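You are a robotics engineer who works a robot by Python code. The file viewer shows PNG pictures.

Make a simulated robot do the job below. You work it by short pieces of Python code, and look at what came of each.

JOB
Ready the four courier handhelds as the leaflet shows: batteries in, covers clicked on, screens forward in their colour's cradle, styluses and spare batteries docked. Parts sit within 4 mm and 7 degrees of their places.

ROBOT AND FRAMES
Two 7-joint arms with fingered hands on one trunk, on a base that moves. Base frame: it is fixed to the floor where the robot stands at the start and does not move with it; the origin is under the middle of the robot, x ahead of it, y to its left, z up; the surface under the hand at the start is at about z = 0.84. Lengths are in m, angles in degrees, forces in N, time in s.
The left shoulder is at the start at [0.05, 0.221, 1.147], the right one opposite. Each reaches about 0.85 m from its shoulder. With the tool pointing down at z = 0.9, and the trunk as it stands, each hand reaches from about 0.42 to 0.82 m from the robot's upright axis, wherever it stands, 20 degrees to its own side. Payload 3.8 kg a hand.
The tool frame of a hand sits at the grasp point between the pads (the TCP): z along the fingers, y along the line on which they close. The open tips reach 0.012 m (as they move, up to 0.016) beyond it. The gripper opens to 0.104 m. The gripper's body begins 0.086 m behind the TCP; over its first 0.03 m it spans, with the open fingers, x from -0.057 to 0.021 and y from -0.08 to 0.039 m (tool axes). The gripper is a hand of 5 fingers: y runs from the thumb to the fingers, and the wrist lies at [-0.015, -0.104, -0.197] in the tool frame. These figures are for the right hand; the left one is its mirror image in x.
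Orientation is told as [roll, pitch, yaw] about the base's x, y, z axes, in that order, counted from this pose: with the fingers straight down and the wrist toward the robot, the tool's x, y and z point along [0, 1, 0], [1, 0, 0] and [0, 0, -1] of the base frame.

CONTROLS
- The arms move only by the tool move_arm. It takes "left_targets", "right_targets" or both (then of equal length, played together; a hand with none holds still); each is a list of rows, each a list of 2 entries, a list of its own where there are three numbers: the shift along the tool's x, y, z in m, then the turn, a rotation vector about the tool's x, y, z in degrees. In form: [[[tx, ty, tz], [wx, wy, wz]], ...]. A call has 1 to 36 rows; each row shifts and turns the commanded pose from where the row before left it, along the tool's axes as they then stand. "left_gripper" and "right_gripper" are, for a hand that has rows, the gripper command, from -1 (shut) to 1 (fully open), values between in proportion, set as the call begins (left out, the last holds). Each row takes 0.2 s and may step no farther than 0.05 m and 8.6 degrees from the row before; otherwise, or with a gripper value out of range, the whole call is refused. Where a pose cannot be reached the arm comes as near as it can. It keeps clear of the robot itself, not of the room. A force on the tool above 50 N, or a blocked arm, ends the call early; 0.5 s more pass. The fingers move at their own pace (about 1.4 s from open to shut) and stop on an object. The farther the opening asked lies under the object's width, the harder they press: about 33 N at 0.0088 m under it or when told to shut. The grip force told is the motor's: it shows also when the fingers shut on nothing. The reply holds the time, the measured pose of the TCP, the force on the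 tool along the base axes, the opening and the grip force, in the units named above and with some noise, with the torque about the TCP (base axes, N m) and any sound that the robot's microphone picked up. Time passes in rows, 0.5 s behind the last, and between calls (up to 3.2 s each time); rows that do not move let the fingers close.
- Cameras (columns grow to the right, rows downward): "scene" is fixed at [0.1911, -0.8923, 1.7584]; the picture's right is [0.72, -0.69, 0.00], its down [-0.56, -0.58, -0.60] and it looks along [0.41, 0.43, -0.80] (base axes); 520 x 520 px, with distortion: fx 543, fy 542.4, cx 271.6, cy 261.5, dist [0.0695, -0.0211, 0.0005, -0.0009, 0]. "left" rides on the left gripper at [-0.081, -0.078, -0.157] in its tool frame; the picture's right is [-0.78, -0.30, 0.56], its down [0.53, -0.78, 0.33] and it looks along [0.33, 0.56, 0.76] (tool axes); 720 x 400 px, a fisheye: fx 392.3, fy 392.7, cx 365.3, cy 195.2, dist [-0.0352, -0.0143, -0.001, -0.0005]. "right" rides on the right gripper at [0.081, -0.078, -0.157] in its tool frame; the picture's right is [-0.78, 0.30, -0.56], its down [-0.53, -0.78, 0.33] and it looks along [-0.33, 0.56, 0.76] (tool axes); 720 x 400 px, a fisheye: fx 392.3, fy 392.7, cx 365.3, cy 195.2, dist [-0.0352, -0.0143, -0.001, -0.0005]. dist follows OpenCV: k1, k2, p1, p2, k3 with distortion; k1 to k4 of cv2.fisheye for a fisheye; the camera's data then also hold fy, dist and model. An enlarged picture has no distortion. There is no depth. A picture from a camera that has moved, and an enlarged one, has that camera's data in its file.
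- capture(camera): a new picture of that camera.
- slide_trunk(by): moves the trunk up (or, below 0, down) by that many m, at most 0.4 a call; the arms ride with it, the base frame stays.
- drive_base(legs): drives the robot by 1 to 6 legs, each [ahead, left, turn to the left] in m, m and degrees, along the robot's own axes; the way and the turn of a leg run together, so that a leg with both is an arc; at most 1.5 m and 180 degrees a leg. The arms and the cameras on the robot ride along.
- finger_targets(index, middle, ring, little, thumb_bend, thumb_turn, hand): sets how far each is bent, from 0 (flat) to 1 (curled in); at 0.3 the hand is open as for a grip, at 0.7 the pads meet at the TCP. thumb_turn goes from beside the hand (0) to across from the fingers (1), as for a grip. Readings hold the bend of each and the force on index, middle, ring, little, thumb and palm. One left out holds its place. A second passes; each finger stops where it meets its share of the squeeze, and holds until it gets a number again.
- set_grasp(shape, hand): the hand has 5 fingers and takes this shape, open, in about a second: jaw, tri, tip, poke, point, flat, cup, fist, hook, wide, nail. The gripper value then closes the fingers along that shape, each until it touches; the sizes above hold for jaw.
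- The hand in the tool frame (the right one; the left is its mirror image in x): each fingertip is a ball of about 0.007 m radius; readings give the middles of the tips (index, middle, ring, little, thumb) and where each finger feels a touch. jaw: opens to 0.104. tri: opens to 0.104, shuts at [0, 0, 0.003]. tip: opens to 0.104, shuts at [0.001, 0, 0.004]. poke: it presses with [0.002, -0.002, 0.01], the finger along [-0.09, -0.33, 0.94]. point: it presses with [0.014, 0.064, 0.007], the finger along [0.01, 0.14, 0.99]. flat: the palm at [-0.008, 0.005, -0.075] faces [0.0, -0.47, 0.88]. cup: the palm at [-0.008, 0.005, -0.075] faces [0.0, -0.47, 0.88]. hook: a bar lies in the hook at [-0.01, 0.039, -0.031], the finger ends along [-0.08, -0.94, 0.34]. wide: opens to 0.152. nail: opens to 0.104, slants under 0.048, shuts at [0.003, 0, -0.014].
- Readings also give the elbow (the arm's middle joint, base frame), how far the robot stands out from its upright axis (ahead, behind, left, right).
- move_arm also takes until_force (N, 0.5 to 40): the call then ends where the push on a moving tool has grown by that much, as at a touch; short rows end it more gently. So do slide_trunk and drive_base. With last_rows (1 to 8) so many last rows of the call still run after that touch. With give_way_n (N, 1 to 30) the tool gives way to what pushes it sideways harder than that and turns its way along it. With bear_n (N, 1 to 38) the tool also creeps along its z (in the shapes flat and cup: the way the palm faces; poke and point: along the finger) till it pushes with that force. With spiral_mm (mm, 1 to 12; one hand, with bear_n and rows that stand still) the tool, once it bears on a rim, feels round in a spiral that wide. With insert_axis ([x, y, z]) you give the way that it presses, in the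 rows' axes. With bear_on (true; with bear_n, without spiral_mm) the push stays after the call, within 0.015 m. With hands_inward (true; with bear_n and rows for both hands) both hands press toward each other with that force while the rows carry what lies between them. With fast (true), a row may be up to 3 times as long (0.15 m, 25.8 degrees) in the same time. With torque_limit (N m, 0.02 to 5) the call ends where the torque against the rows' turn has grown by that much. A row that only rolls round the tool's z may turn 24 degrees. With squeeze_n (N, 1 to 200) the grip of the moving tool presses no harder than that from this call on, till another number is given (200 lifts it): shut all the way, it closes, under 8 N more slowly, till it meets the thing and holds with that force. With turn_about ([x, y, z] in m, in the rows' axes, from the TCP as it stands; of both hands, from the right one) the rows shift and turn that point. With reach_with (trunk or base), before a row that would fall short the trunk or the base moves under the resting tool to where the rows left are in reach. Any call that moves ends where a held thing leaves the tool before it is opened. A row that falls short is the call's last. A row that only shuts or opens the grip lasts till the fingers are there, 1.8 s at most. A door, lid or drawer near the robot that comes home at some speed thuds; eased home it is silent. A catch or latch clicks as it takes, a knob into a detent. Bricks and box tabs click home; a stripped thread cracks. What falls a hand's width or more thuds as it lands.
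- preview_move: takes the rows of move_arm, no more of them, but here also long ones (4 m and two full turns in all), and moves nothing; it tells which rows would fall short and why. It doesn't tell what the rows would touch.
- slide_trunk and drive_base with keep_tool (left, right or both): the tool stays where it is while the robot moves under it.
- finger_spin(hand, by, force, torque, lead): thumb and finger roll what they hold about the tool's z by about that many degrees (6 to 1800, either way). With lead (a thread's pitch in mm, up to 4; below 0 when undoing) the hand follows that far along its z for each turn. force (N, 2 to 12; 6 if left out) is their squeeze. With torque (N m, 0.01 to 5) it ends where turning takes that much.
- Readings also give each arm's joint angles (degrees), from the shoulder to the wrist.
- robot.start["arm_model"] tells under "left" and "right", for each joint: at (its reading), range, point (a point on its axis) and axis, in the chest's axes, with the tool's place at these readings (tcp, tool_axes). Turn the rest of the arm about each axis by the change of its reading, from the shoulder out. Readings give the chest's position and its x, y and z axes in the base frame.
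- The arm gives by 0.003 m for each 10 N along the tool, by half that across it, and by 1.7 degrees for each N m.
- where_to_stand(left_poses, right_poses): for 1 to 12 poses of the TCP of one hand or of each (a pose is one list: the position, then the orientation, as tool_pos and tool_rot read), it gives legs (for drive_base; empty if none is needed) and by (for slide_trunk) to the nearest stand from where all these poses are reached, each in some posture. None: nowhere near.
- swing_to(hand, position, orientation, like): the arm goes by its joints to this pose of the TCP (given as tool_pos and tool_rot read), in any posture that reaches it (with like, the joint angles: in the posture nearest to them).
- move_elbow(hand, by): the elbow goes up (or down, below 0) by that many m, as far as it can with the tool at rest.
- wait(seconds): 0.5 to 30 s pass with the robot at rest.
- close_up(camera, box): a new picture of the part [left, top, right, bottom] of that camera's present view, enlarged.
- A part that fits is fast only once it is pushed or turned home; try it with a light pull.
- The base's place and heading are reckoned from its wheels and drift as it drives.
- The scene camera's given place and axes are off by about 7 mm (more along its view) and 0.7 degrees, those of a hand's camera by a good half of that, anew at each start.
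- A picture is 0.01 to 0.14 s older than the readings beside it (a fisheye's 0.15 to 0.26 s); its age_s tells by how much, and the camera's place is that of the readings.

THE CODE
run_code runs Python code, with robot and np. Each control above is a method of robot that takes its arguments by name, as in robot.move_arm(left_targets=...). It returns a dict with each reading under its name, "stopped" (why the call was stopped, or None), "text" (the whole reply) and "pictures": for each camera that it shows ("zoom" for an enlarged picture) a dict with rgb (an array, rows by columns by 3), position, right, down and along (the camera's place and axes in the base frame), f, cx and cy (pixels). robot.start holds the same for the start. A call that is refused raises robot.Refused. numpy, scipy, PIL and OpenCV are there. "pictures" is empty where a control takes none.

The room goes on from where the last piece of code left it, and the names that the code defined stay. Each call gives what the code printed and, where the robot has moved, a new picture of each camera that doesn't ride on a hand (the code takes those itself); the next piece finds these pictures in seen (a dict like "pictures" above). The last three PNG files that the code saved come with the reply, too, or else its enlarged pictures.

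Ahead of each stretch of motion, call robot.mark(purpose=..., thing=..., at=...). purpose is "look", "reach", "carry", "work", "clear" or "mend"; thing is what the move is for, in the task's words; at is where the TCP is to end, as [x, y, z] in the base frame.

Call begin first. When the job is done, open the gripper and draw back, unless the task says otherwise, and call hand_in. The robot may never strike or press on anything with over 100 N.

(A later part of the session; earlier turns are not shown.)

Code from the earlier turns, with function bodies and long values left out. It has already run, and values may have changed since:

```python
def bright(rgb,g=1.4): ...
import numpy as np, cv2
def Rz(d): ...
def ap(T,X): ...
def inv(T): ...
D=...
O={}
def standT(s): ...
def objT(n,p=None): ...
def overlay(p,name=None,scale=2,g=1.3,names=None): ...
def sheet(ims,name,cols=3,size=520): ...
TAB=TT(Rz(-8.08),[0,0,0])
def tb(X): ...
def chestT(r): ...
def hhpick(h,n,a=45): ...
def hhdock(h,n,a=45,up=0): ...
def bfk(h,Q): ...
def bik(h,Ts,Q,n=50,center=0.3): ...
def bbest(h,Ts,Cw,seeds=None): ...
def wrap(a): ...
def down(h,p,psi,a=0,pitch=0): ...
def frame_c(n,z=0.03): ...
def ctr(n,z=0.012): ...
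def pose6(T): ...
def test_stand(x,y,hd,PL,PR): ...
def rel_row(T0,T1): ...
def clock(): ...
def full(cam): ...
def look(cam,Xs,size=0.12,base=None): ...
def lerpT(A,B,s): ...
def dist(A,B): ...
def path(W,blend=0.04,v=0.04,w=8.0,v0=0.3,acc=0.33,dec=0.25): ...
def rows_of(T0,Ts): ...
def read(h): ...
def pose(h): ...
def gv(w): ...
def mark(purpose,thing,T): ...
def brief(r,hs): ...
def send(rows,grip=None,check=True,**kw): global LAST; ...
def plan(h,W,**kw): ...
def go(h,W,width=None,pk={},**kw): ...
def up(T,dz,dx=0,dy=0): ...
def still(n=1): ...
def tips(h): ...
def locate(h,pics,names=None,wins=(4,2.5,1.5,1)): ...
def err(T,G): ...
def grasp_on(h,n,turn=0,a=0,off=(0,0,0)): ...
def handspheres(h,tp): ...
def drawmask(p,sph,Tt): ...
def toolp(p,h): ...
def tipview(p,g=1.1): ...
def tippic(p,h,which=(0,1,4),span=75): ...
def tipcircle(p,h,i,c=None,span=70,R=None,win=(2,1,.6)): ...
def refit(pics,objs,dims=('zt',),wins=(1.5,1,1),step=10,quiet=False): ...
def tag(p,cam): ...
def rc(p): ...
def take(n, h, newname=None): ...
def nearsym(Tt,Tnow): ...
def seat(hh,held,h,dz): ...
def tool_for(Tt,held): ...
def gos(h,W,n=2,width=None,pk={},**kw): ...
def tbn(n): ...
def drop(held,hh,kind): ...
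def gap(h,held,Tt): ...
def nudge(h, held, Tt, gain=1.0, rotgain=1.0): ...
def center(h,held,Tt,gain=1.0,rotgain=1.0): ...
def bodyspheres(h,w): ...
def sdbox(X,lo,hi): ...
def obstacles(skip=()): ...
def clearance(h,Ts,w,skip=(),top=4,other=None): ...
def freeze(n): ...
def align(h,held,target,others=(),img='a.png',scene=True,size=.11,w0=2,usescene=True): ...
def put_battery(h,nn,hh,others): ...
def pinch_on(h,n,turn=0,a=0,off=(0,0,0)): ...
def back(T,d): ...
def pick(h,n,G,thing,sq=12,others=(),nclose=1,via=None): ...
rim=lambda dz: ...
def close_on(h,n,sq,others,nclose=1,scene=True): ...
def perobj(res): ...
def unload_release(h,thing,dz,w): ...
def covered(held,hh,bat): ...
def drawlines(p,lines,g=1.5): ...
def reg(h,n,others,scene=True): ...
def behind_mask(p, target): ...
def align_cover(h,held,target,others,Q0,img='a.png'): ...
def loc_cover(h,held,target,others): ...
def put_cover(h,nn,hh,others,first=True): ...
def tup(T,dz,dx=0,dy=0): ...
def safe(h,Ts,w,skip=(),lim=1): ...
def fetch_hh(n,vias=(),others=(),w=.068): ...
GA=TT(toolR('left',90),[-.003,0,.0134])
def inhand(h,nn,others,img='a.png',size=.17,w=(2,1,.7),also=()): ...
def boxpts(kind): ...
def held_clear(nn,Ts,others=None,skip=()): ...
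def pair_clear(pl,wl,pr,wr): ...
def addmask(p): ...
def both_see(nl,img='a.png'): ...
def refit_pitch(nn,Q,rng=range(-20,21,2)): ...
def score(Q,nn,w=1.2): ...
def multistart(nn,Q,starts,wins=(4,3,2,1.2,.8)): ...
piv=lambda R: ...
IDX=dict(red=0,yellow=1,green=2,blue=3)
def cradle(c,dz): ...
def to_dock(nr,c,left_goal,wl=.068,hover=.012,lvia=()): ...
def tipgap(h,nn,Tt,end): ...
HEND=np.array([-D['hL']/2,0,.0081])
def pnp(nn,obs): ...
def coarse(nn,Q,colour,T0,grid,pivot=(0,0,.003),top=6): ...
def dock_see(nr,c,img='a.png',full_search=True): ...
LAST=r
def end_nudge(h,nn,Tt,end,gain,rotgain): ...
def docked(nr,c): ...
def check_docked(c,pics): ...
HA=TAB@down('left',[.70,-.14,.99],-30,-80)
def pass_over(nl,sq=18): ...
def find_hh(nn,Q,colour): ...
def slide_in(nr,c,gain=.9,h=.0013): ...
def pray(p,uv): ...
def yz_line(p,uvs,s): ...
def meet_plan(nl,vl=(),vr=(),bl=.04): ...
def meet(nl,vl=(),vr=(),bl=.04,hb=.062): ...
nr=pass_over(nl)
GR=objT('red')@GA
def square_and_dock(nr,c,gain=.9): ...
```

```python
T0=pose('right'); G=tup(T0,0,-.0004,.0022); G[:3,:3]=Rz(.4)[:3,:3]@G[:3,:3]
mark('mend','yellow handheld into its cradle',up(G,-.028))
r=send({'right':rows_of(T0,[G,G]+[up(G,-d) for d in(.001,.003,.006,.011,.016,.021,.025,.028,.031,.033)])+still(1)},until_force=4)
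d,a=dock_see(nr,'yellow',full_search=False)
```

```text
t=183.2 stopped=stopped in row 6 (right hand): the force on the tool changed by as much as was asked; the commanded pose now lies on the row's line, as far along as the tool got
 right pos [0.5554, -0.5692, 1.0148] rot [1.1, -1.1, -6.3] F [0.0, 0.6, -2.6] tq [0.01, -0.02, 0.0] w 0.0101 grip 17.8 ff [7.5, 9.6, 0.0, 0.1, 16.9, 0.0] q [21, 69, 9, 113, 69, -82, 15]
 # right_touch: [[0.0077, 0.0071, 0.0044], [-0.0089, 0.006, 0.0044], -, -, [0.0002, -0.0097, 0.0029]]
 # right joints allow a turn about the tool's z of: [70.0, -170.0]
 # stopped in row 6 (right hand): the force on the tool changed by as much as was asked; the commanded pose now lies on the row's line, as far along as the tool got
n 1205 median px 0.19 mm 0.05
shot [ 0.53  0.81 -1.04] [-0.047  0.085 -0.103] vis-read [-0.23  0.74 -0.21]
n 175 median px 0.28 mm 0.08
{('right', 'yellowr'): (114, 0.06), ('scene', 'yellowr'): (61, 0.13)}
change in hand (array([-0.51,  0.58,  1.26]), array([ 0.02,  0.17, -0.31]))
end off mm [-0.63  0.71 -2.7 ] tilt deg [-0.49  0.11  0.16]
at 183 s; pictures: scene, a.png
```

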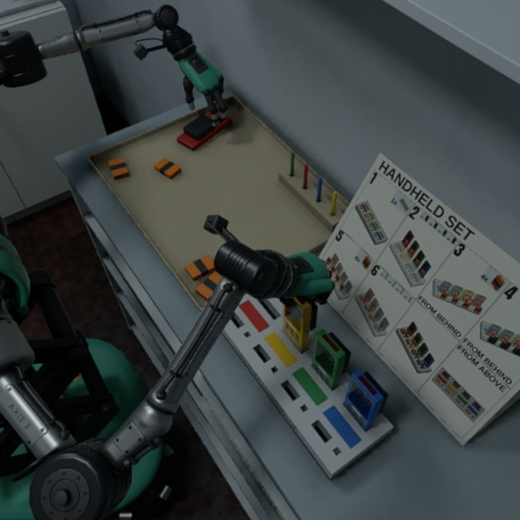

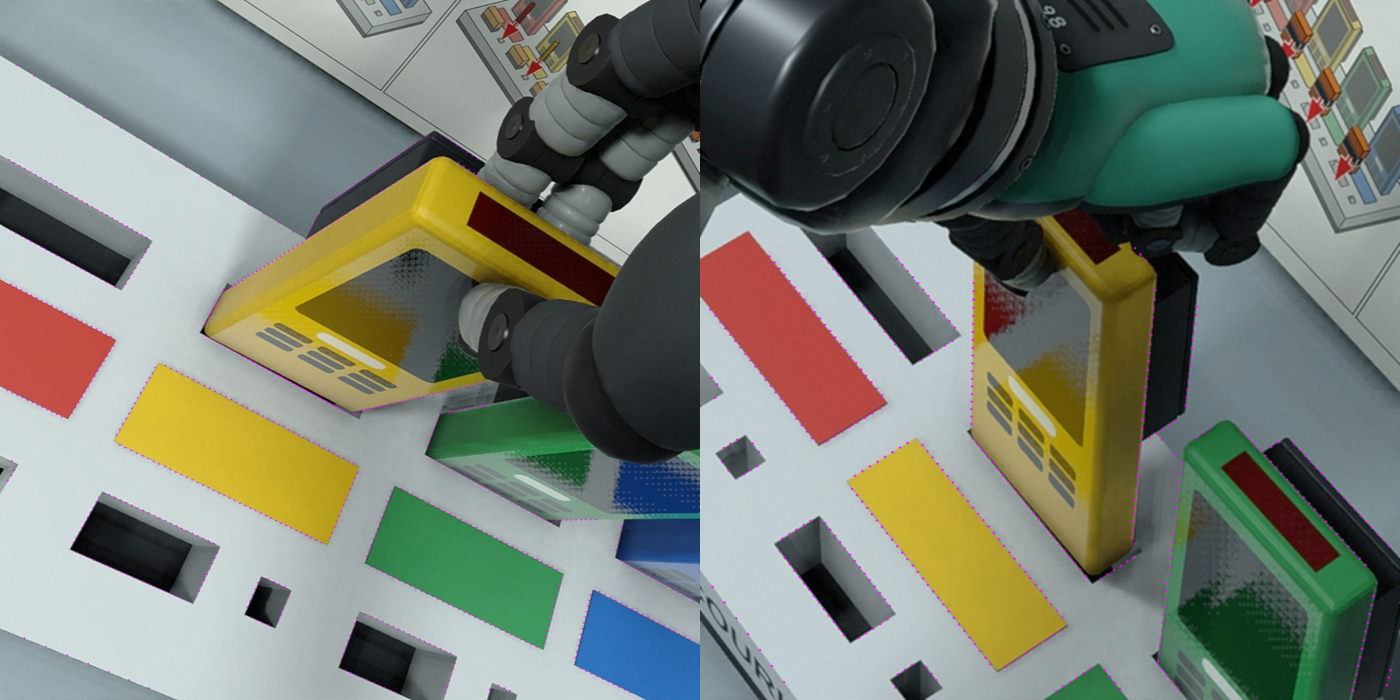

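```python
Tw=pose('right')@O[nr]['T']
c1=ap(Tw,np.array(HEND)+[0,.029,-.008]); c2=ap(Tw,np.array(HEND)+[0,-.029,-.008])
print(HEND,tb(c1),tb(c2))
ims=[]
for c in(c1,c2):
    for cam,s in(('right',.03),('scene',.05)):
        p=look(cam,[c],s)[0]; ims.append(bright(p['rgb'],1.6))
sheet(ims,'a.png',2,640)
print({k:round(v,5) for k,v in D.items()})
```

```text
[-0.0724  0.      0.0081] [ 0.619  -0.5163  0.8778] [ 0.619  -0.4583  0.8773]
{'bL': np.float64(0.0557), 'bW': np.float64(0.03578), 'bH': np.float64(0.0141), 'bB': np.float64(0.01695), 'cL': np.float64(0.06848), 'cW': np.float64(0.04854), 'cH': np.float64(0.01748), 'cz': np.float64(-6e-05), 'hL': np.float64(0.1449), 'hW': np.float64(0.05771), 'hH': np.float64(0.0164), 'hr': np.float64(0.00337), 'fx': np.float64(0.01392), 'fL': np.float64(0.06117), 'fW': np.float64(0.04117), 'fH': np.float64(0.01108), 'ft': np.float64(0.00185), 'dW': np.float64(0.13012), 'dL': np.float64(0.35637), 'dp': np.float64(0.08611), 'hsx': np.float64(0.03003), 'hsy': np.float64(-2e-05), 'hsW': np.float64(0.01746), 'hsL': np.float64(0.05949), 'bsx': np.float64(-0.03605), 'bsy': np.float64(0.01303), 'bsW': np.float64(0.01542), 'bsL': np.float64(0.03747), 'ssx': np.float64(-0.03602), 'ssy': np.float64(-0.026), 'ssW': np.float64(0.01044), 'px': np.float64(-0.00391), 'py': 0, 'pW': np.float64(0.02445), 'pL': np.float64(0.07238), 'sr': 0.004, 'sL': 0.094, 'rp': np.float64(0.05007), 'rs': np.float64(0.01076), 'rW': np.float64(0.0405), 'rL': 0.2, 'rH': 0.025, 'zt': np.float64(0.84417), 'tr': np.float64(0.00677), 'hz': -0.0001}
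at 183 s; pictures: a.png
```

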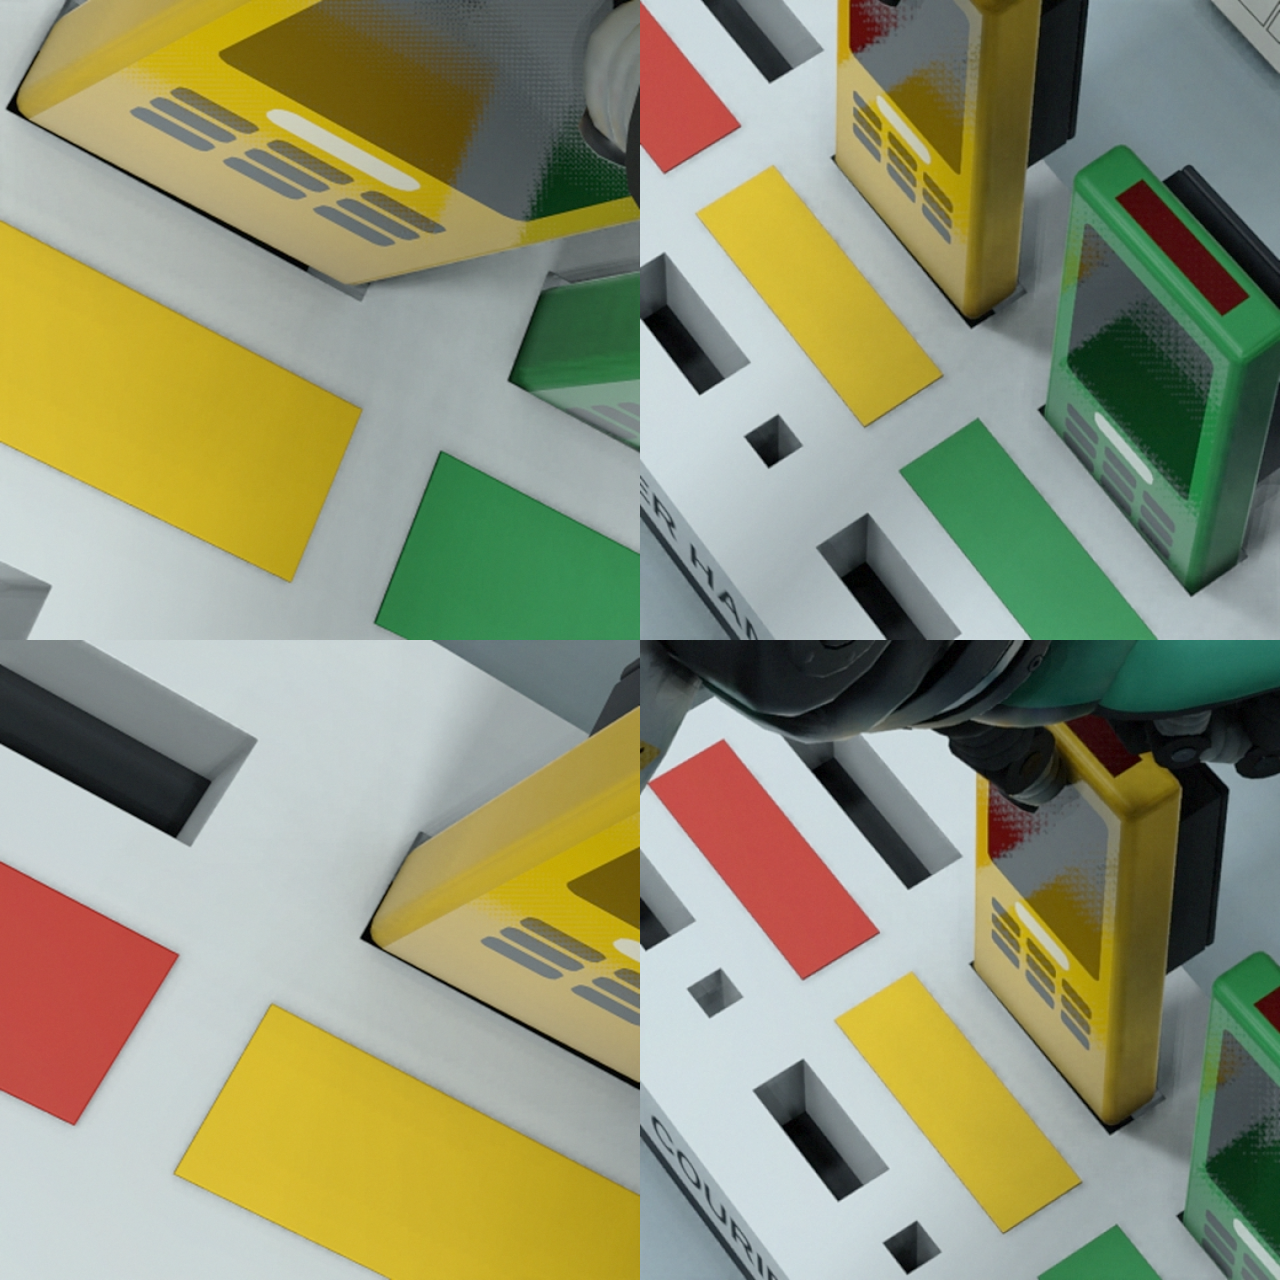

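```python
def tri2(rays):
    A=np.zeros((3,3)); b=np.zeros(3)
    for o,d in rays:
        d=d/np.linalg.norm(d); M=np.eye(3)-np.outer(d,d); A+=M; b+=M@o
    X=np.linalg.solve(A,b); return X,[round(1000*np.linalg.norm(np.cross(X-o,d/np.linalg.norm(d))),2) for o,d in rays]
f=full('right'); dT=objT('dock'); y=(1.5-IDX['yellow'])*D['dp']
P=look('right',[ap(dT,[0,y+dy,0]) for dy in(-.06,0,.08)],.13,f)
for p in P: p['skip']=[n for n in p['objs'] if n!='dock']
locate('right',P)
PP={}
ims=[]
for nm,Tw in(('y',pose('right')@O[nr]['T']),('g',objT('greenD'))):
    c=ap(Tw,[-.018,0,0])
    for cam,s in(('right',.05),('scene',.06)):
        p=(look(cam,[c],s,f) if cam=='right' else look(cam,[c],s))[0]; PP[nm,cam]=p; ims.append(bright(p['rgb'],1.5))
sheet(ims,'a.png',2,640)
```

```text
n 1527 median px 0.26 mm 0.06
shot [ 0.79  1.41 -0.95] [ 0.049  0.032 -0.042] vis-read [-0.36  0.53 -0.39]
at 183 s; pictures: a.png
```

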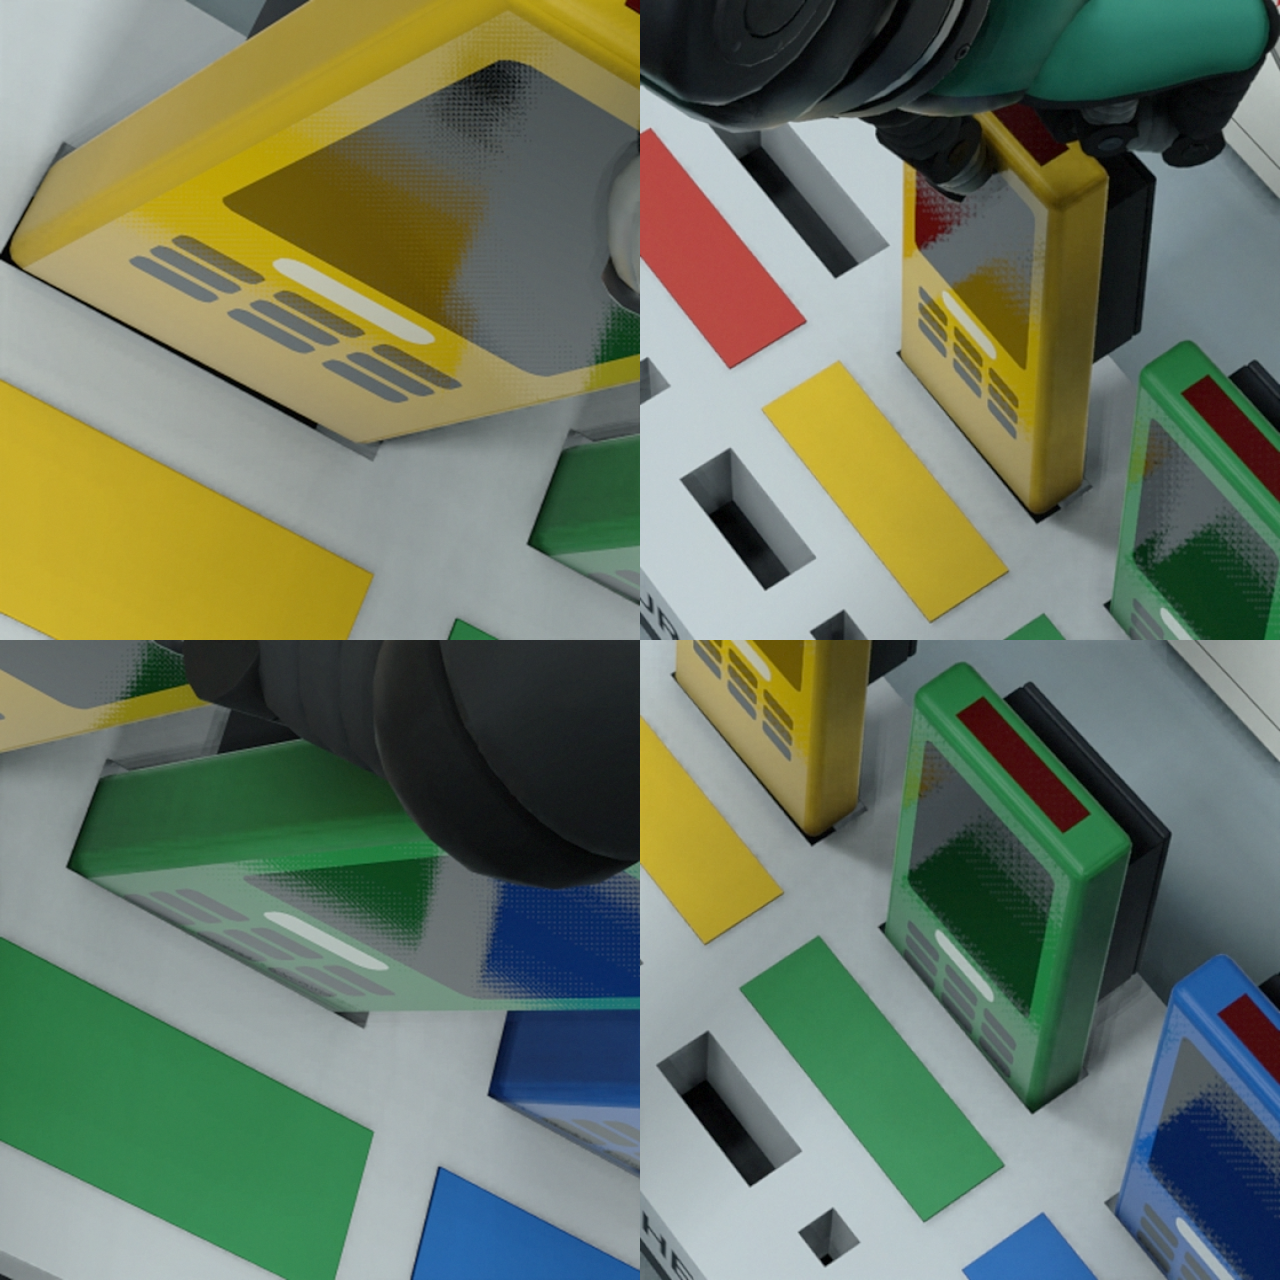

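```python
def blob(p,uv,thr=None):
    im=p['rgb'].astype(float); s=im.shape[0]/640; u,v=int(uv[0]*s),int(uv[1]*s)
    c=im[v-1:v+2,u-1:u+2].mean((0,1)); m=(np.abs(im-c).max(2)<(thr or 22)).astype(np.uint8)
    n,lab=cv2.connectedComponents(m,connectivity=4); yy,xx=np.nonzero(lab==lab[v,u]); pts=np.c_[xx,yy].astype(float)
    c0=pts.mean(0); w,V=np.linalg.eigh(np.cov((pts-c0).T)); ax=V[:,1]; ax*=np.sign(ax[0]); t=(pts-c0)@ax
    return c0+ax*t.min(),c0+ax*t.max(),len(pts)
E={}
for k,uv in {('y','right'):(352,300),('y','scene'):(329,324),('g','right'):(325,300),('g','scene'):(324,325)}.items():
    E[k]=blob(PP[k],uv); print(k,E[k])
for nm,c in(('y','yellow'),('g','green')):
    X=[tri2([pray(PP[nm,cam],E[nm,cam][i]) for cam in('right','scene')]) for i in(0,1)]
    M=ap(inv(objT('dock')),(X[0][0]+X[1][0])/2)-[D['hsx'],(1.5-IDX[c])*D['dp'],0]
    print(c,(M*1000).round(2),X[0][1],X[1][1],np.linalg.norm(X[0][0]-X[1][0]))
```

```text
('y', 'right') (array([309.4753, 292.2168]), array([485.2133, 385.3708]), 3783)
('y', 'scene') (array([244.6361, 237.1452]), array([288.1837, 289.0061]), 474)
('g', 'right') (array([298.1589, 304.6443]), array([434.6297, 371.7854]), 2163)
('g', 'scene') (array([239.8959, 236.9384]), array([286.4793, 291.7426]), 565)
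yellow [-8.92  1.09 55.11] [np.float64(0.15), np.float64(0.15)] [np.float64(0.11), np.float64(0.11)] 0.02152823342081535
green [-8.18  0.04 28.79] [np.float64(0.18), np.float64(0.18)] [np.float64(0.18), np.float64(0.18)] 0.021732392671321626
at 183 s; pictures: none, as the robot has not moved
```

```python
T0=pose('right'); G=tup(T0,0,.0008,-.0004)
mark('mend','yellow handheld into its cradle',up(G,-.026))
r=send({'right':rows_of(T0,[G,G]+[up(G,-d) for d in(.001,.003,.006,.011,.016,.021,.024,.027,.030,.032)])+still(1)},until_force=6)
d,a=dock_see(nr,'yellow',full_search=False)
```

```text
t=186.2 stopped=stopped in row 13 (right hand): the force on the tool changed by as much as was asked; the commanded pose now lies on the row's line, as far along as the tool got
 right pos [0.556, -0.5703, 0.9886] rot [1.0, -1.1, -6.3] F [0.0, -0.4, -1.6] tq [0.0, -0.04, 0.0] w 0.0101 grip 17.8 ff [7.6, 9.8, 0.0, 0.0, 17.3, 0.0] q [16, 66, 11, 114, 66, -79, 14]
 # right_touch: [[0.0083, 0.0061, 0.0033], [-0.0091, 0.0058, 0.0037], -, -, [-0.0013, -0.0101, 0.0034]]
 # right joints allow a turn about the tool's z of: [70.0, -170.0]
 # stopped in row 13 (right hand): the force on the tool changed by as much as was asked; the commanded pose now lies on the row's line, as far along as the tool got
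Traceback (most recent call last):
  File "code113", line 4, in <module>
    d,a=dock_see(nr,'yellow',full_search=False)
        ~~~~~~~~^^^^^^^^^^^^^^^^^^^^^^^^^^^^^^^
  File "code80", line 6, in dock_see
    locate('right',P)
    ~~~~~~^^^^^^^^^^^
KeyError: 1
at 186 s; pictures: scene, 1066_zoom.png, 1067_zoom.png, 1068_zoom.png
```

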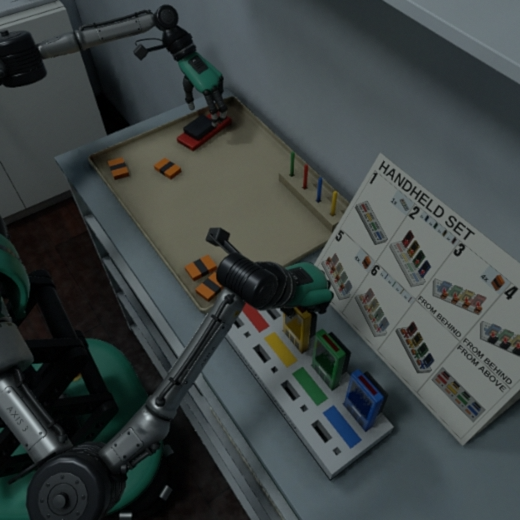

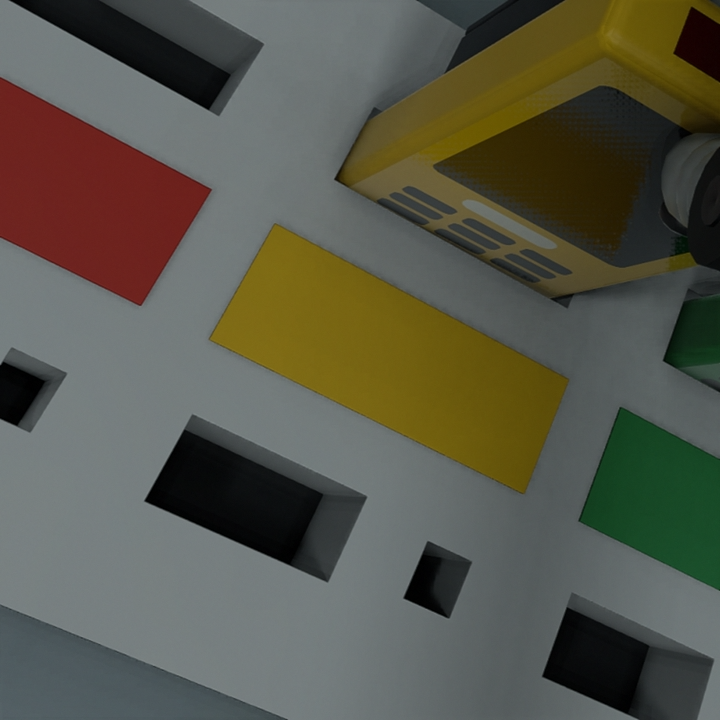

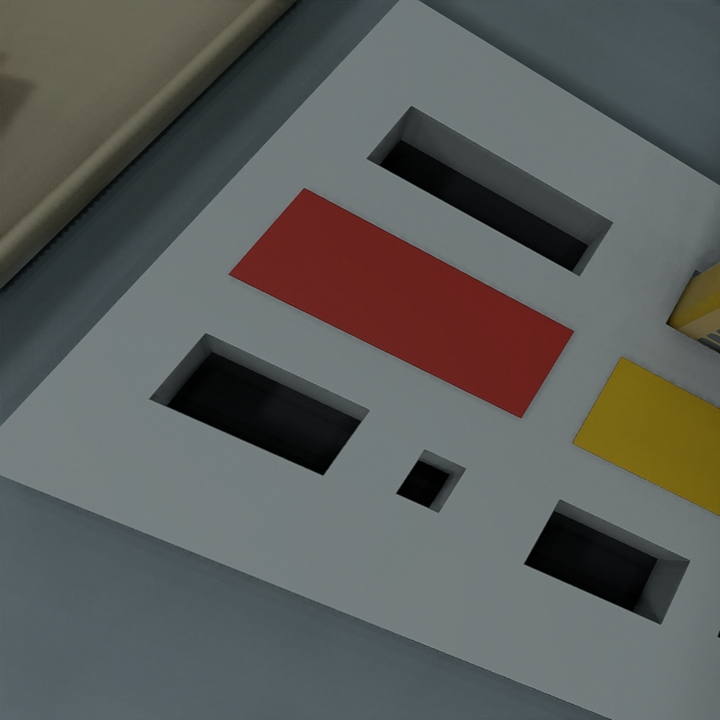

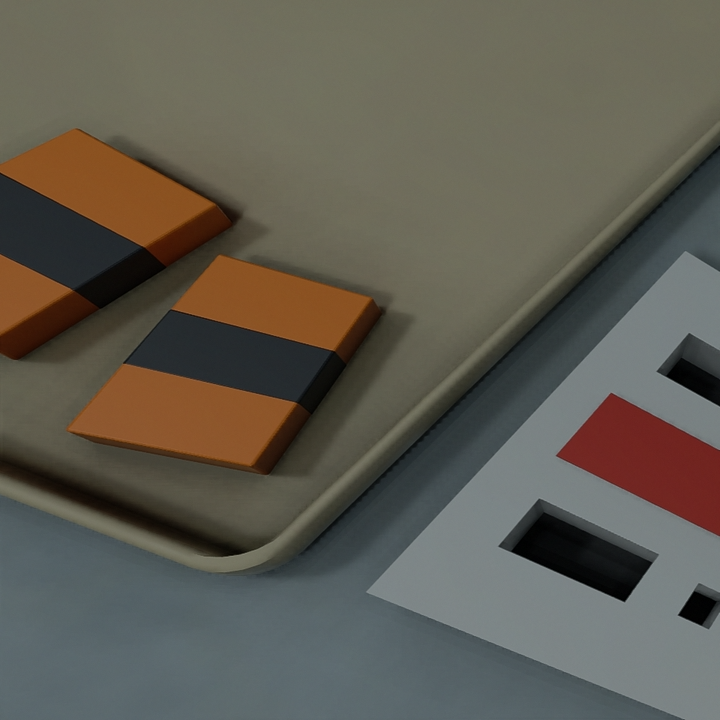

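```python
import types,traceback,dis
def names(co):
    s=set(co.co_names)
    for c in co.co_consts:
        if isinstance(c,types.CodeType): s|=names(c)
    return s
for nm in('E','PP','X','M','A','B','P','Q','c1','c2','pt','GR','GL','mid','ims','k','uv','c','s','p','y','f','dT','G','Tw','Tb','Tp','nm','cam'):
    u=[k for k,v in list(globals().items()) if isinstance(v,types.FunctionType) and v.__globals__ is globals() and nm in names(v.__code__)]
    if u: print(nm,u)
try: dock_see(nr,'yellow',full_search=False)
except Exception as e:
    t=e.__traceback__
    while t: print(t.tb_frame.f_code.co_name,t.tb_lineno); t=t.tb_next
```

```text
E ['box_edges', 'model', 'fit', 'rod', 'fk', 'bfk', '_model', 'tipcircle', '_m']
<module> 10
dock_see 6
locate 65
fit 70
measure 27
earr 96
model 6
model 47
box_edges 27
at 186 s; pictures: 1071_zoom.png, 1072_zoom.png, 1073_zoom.png
```

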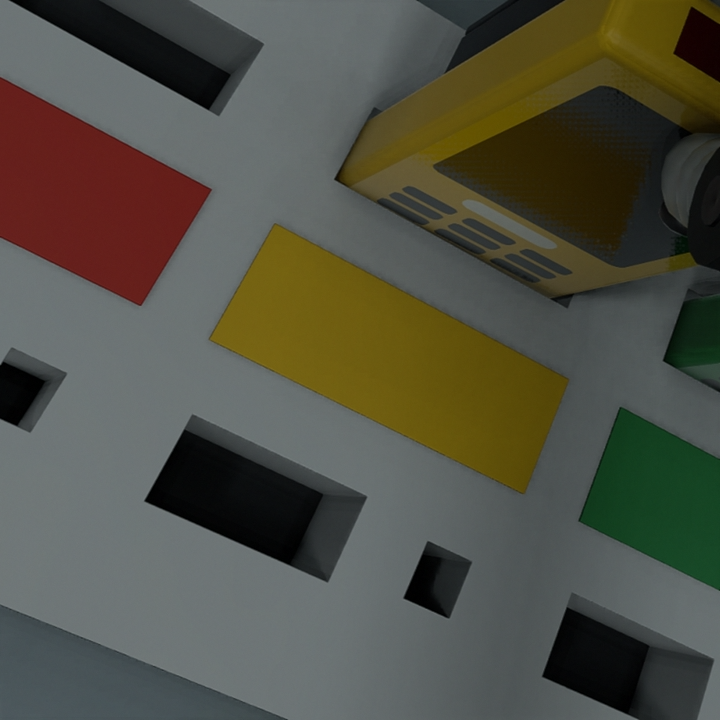

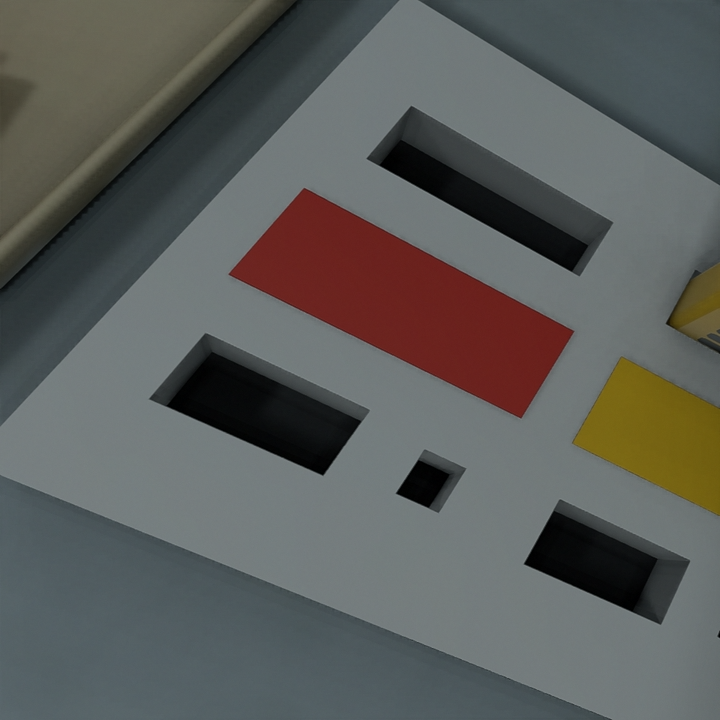

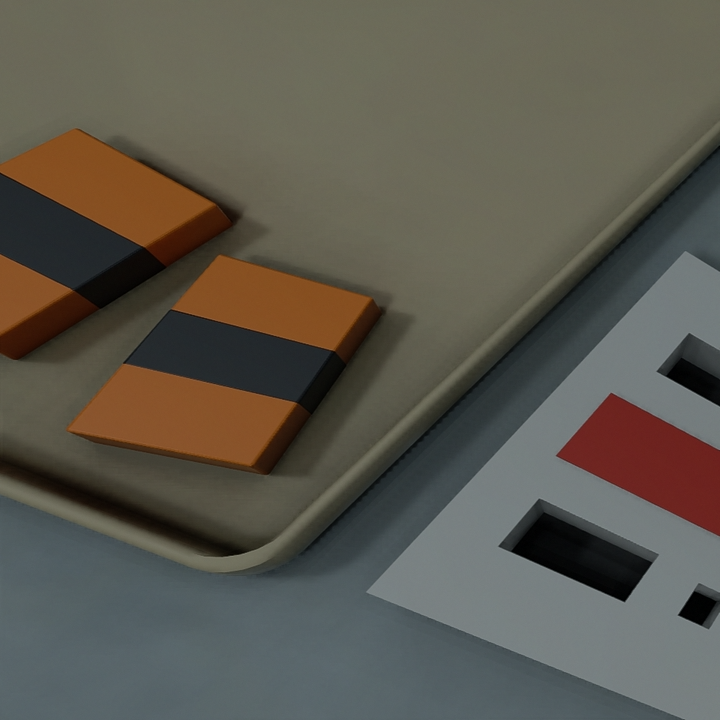

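```python
E=np.eye(3)
USED=set()
for k_,v_ in list(globals().items()):
    if isinstance(v_,types.FunctionType) and v_.__globals__ is globals(): USED|={n for n in names(v_.__code__) if n in globals() and not callable(globals()[n]) and not isinstance(globals()[n],types.ModuleType)}
print(sorted(USED))
d,a=dock_see(nr,'yellow',full_search=False,img=None)
f=full('left'); P=look('left',['red','b3','b4'],.17,f); T=locate('left',P); print(err(T,objT('red')@GA))
sheet([overlay(p,g=1.5) for p in P[:1]+look('scene',['red'],.2)],'a.png',2,700)
```

```text
['ARM', 'CAL', 'CAM', 'CAMSIG', 'CH', 'CUR', 'D', 'E', 'EXTRA', 'GA', 'GB', 'GRID', 'HA', 'HEND', 'IDX', 'KINDS', 'LAST', 'MOUNT', 'O', 'OT', 'PAIRS', 'PIXOFF', 'PRESENT', 'R00', 'RUP', 'SEEDS', 'SHAPE', 'SHOT', 'SHOTSIG', 'SHOTW', 'SL', 'STAND', 'T', 'TAB', 'TO', 'VIS', 'h', 'nn', 'r_', 'robot', 'static', 'x']
n 1249 median px 0.20 mm 0.05
shot [ 0.45  0.75 -0.37] [0.043 0.092 0.032] vis-read [-0.66  0.34 -0.59]
n 132 median px 0.29 mm 0.08
{('right', 'yellowr'): (85, 0.05), ('scene', 'yellowr'): (47, 0.21)}
change in hand (array([ 0.59, -0.24, -1.  ]), array([-0.24,  0.49, -0.65]))
end off mm [  0.08   0.59 -28.25] tilt deg [ 0.02 -0.26  0.83]
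n 358 median px 0.19 mm 0.07
shot [-0.09  0.86  0.21] [-0.181 -0.13   0.114] vis-read [-0.07  1.02  1.48]
(array([ 0.42, -2.53, 46.41]), array([ 0.01, -0.14, -0.06]))
at 186 s; pictures: a.png
```

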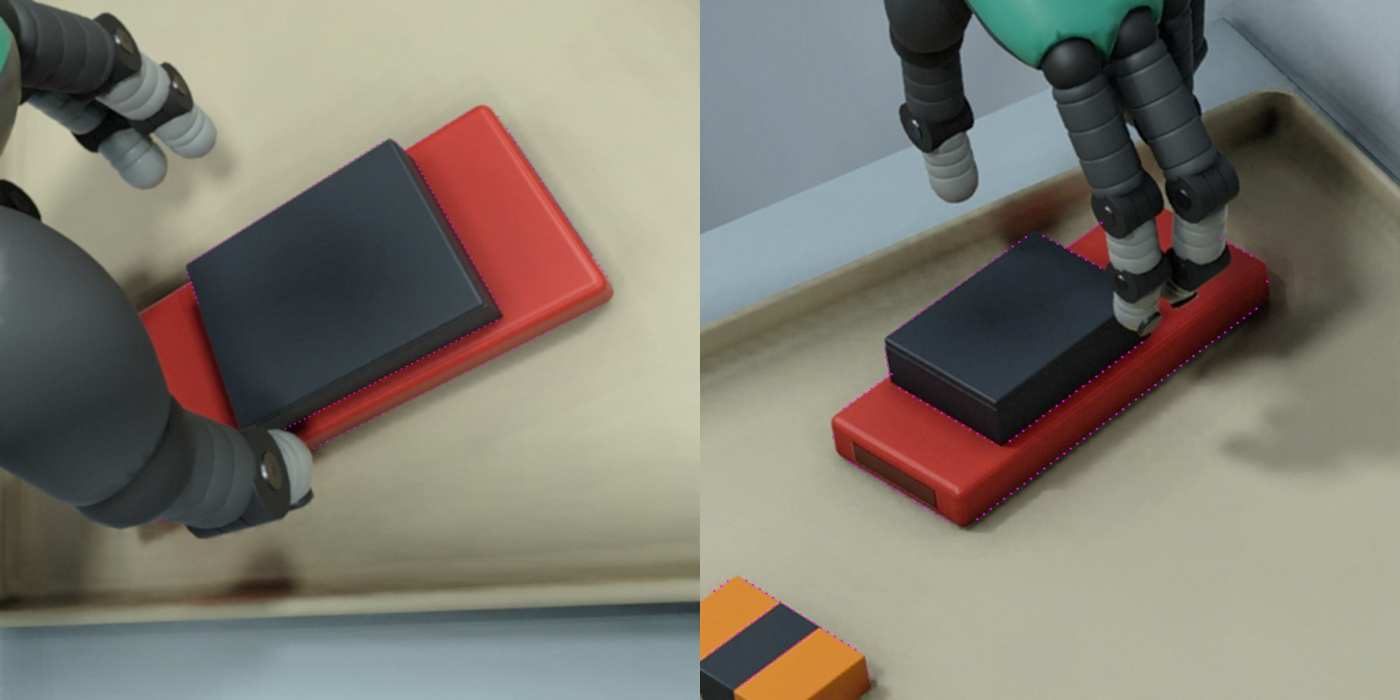

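```python
GL=up(objT('red')@GA,.0007); TL=pose('left'); TR=pose('right')
print(clearance('left',GL,.068,['red']))
docked(nr,'yellow')
pr=[TR,TR,up(TR,.008),up(TR,.02),up(TR,.033),up(TR,.042),up(TR,.046)]
pl=[lerpT(TL,GL,s) for s in(.08,.28,.52,.74,.9,.975,1)]
print(clearance('right',pr,.042,['yellowD']))
mark('reach','red handheld',GL)
r=send({'left':rows_of(TL,pl),'right':rows_of(TR,pr)},{'left':.068,'right':.042})
assert not r['stopped'] and max(r['left_finger forces'])<3
nl,Q=close_on('left','red',25,['b3','b4'],nclose=2)
f=full('right'); dT=objT('dock')
P=look('right',[ap(dT,[0,y,0]) for y in(-.04,.04,.12)],.13,f)
for p in P: p['skip']=[n for n in p['objs'] if n!='dock']
locate('right',P)
Q2=look('right',['yellowD'],.17,f)+look('scene',['yellowD'],.19)
check_docked('yellow',Q2)
sheet([overlay(p,g=1.5) for p in Q+Q2],'a.png',2,620)
```

```text
{'top': 2.1, 'rim': 8.2, 'wall': 82.9, 'b3': 124.3}
{'greenD': 17.9, 'blueD': 90.2, 'dock': 96.1, 'top': 132.2}
t=188.1 stopped=None
 left pos [0.8259, 0.0278, 0.8574] rot [0.0, 0.0, -82.7] F [0.0, -0.3, -0.4] tq [0.03, -0.01, 0.0] w 0.0695 grip 0.1 ff [0.0, 0.1, 0.1, 0.0, 0.0, 0.0] q [78, 35, -65, 45, 104, -73, -70]
 right pos [0.5568, -0.5698, 1.0339] rot [1.0, -1.1, -6.3] F [0.0, -0.7, -0.8] tq [0.03, 0.0, -0.01] w 0.0420 grip 0.1 ff [0.0, 0.0, 0.0, 0.0, 0.0, 0.0] q [26, 70, 7, 112, 71, -83, 15]
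 # left joints allow a turn about the tool's z of: [10.0, -170.0]
 # right joints allow a turn about the tool's z of: [60.0, -100.0]
t=189.8 stopped=None
 left pos [0.8261, 0.0277, 0.8575] rot [0.0, 0.0, -82.7] F [0.6, -0.6, 0.2] tq [-0.01, 0.05, 0.04] w 0.0469 grip 25.2 ff [12.5, 12.0, 0.1, 0.0, 24.5, 0.0] q [78, 35, -66, 45, 104, -73, -70]
 # left_mean force: [0.03, -0.15, -0.03]
 # left_touch: [[-0.0088, 0.027, 0.0039], [0.008, 0.0272, 0.0046], -, -, [0.0003, -0.03, 0.0022]]
 # right_mean force: [-0.07, -0.05, 0.15]
 # left joints allow a turn about the tool's z of: [10.0, -170.0]
n 147 median px 0.18 mm 0.06
shot [-0.64  1.17  0.02] [-0.008 -0.116  0.087] vis-read [0.06 1.53 1.37]
n 290 median px 0.17 mm 0.03
in hand [-0.0036 -0.0009  0.015 ] moved (array([-0.23,  1.84, -0.27]), array([-0.52,  0.06,  0.3 ]))
n 1484 median px 0.35 mm 0.08
shot [-0.04  1.12 -0.32] [ 0.179 -0.042 -0.064] vis-read [-1.67 -0.28 -0.39]
n 199 median px 0.23 mm 0.07
{('right', 'yellowD'): (111, 0.06), ('scene', 'yellowD'): (88, 0.08)}
yellow centre off mm [0.1 0.5 2.2] tilt [-0.1 -0.   1.1]
at 190 s; pictures: scene, a.png
```

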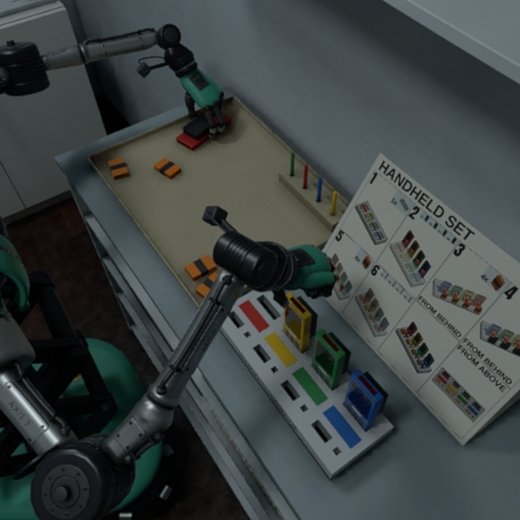

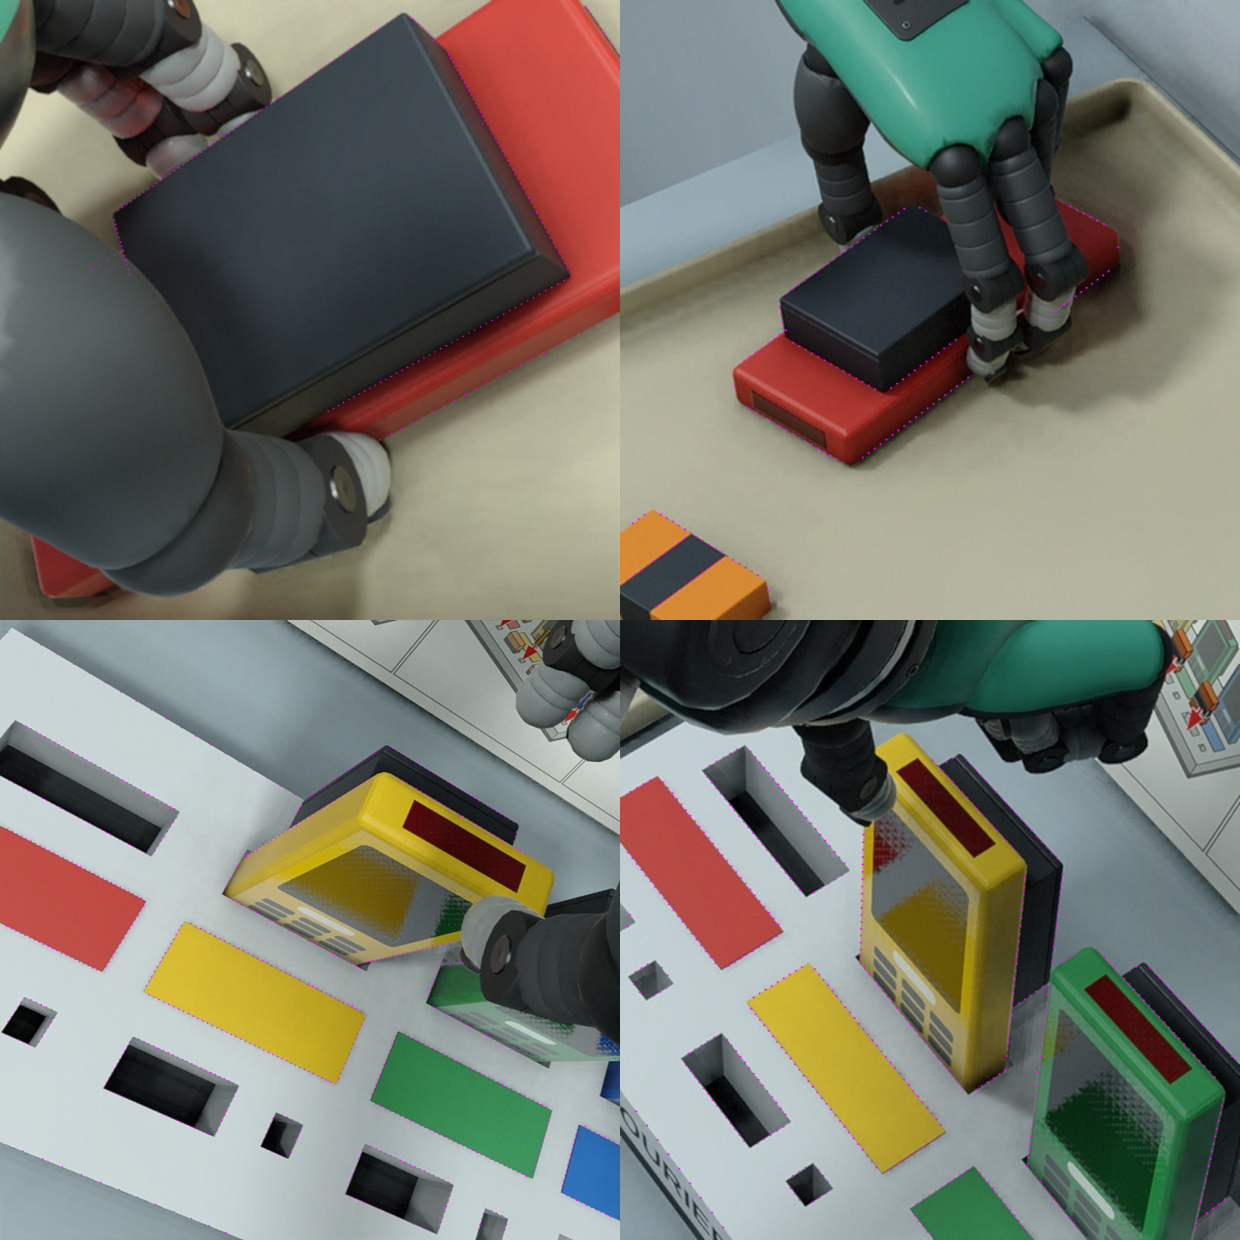

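```python
TL=pose('left')
mid=lerpT(up(TL,.06),HA,.45); mid[2,3]=.975
pl,pr=meet_plan(nl,vl=[up(TL,.055),mid],vr=[])
r=meet(nl,vl=[up(TL,.055),mid])
Q=both_see(nl)
CW=inv(TAB)@standT(1)@chestT(LAST); print(CW.round(3))
```

```text
17 14 19 {'hand': 41.8, 'rim': 50.9, 'top': 54.5, 'b3': 74.9} 73.5 {'top': 65.3, 'rim': 66.8, 'wall': 83.9, 'b3': 103.2} {'shelf': 4.3, 'yellowD': 32.1, 'greenD': 56.9, 'blueD': 110.3}
17 19 {'hand': 39.0, 'rim': 50.9, 'top': 54.5, 'b3': 74.9} 73.5 {'top': 65.3, 'rim': 66.8, 'wall': 83.9, 'b3': 103.2} {'shelf': 6.6, 'yellowD': 32.1, 'greenD': 56.9, 'blueD': 110.3}
t=194.1 stopped=None
 left pos [0.6752, -0.2369, 0.9893] rot [-79.7, 0.2, -38.0] F [0.1, -0.7, -2.4] tq [0.04, -0.01, -0.01] w 0.0454 grip 24.6 ff [12.9, 12.1, 0.0, 0.0, 25.0, 0.0] q [60, 33, -57, 81, 132, -44, 8]
 right pos [0.6606, -0.2509, 1.0891] rot [0.0, -10.0, 52.5] F [0.1, 0.6, 0.1] tq [-0.02, 0.02, 0.02] w 0.0420 grip 0.0 ff [0.0, 0.0, 0.0, 0.1, 0.0, 0.0] q [70, 29, -32, 98, 77, -88, -12]
 # left_mean force: [-0.25, -0.28, -2.45]
 # left_touch: [[-0.0091, 0.0276, 0.0042], [0.0078, 0.0259, 0.0041], -, -, [-0.0011, -0.0314, 0.0041]]
 # right_mean force: [-0.11, 0.07, 0.29]
 # left joints allow a turn about the tool's z of: [70.0, -120.0]
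 # right joints allow a turn about the tool's z of: [200.0, -100.0]
n 877 median px 0.38 mm 0.09
shot [ 0.61 -0.93 -0.57] [-0.222  0.053 -0.137] vis-read [-1.39  1.58 -0.37]
n 306 median px 0.17 mm 0.05
shot [ 0.29 -0.01  0.32] [ 0.037  0.083 -0.081] vis-read [-0.52 -0.06 -0.95]
n 281 median px 0.31 mm 0.09
{('left', 'redh'): (154, 0.11), ('right', 'redh'): (127, 0.07)}
slip (array([ 0.17, -0.84, -0.31]), array([ 0.66,  0.88, -0.5 ]))
[[ 0.989  0.052  0.137  0.169]
 [-0.051  0.999 -0.007 -0.072]
 [-0.137 -0.     0.991  1.156]
 [ 0.     0.     0.     1.   ]]
at 194 s; pictures: scene, a.png
```

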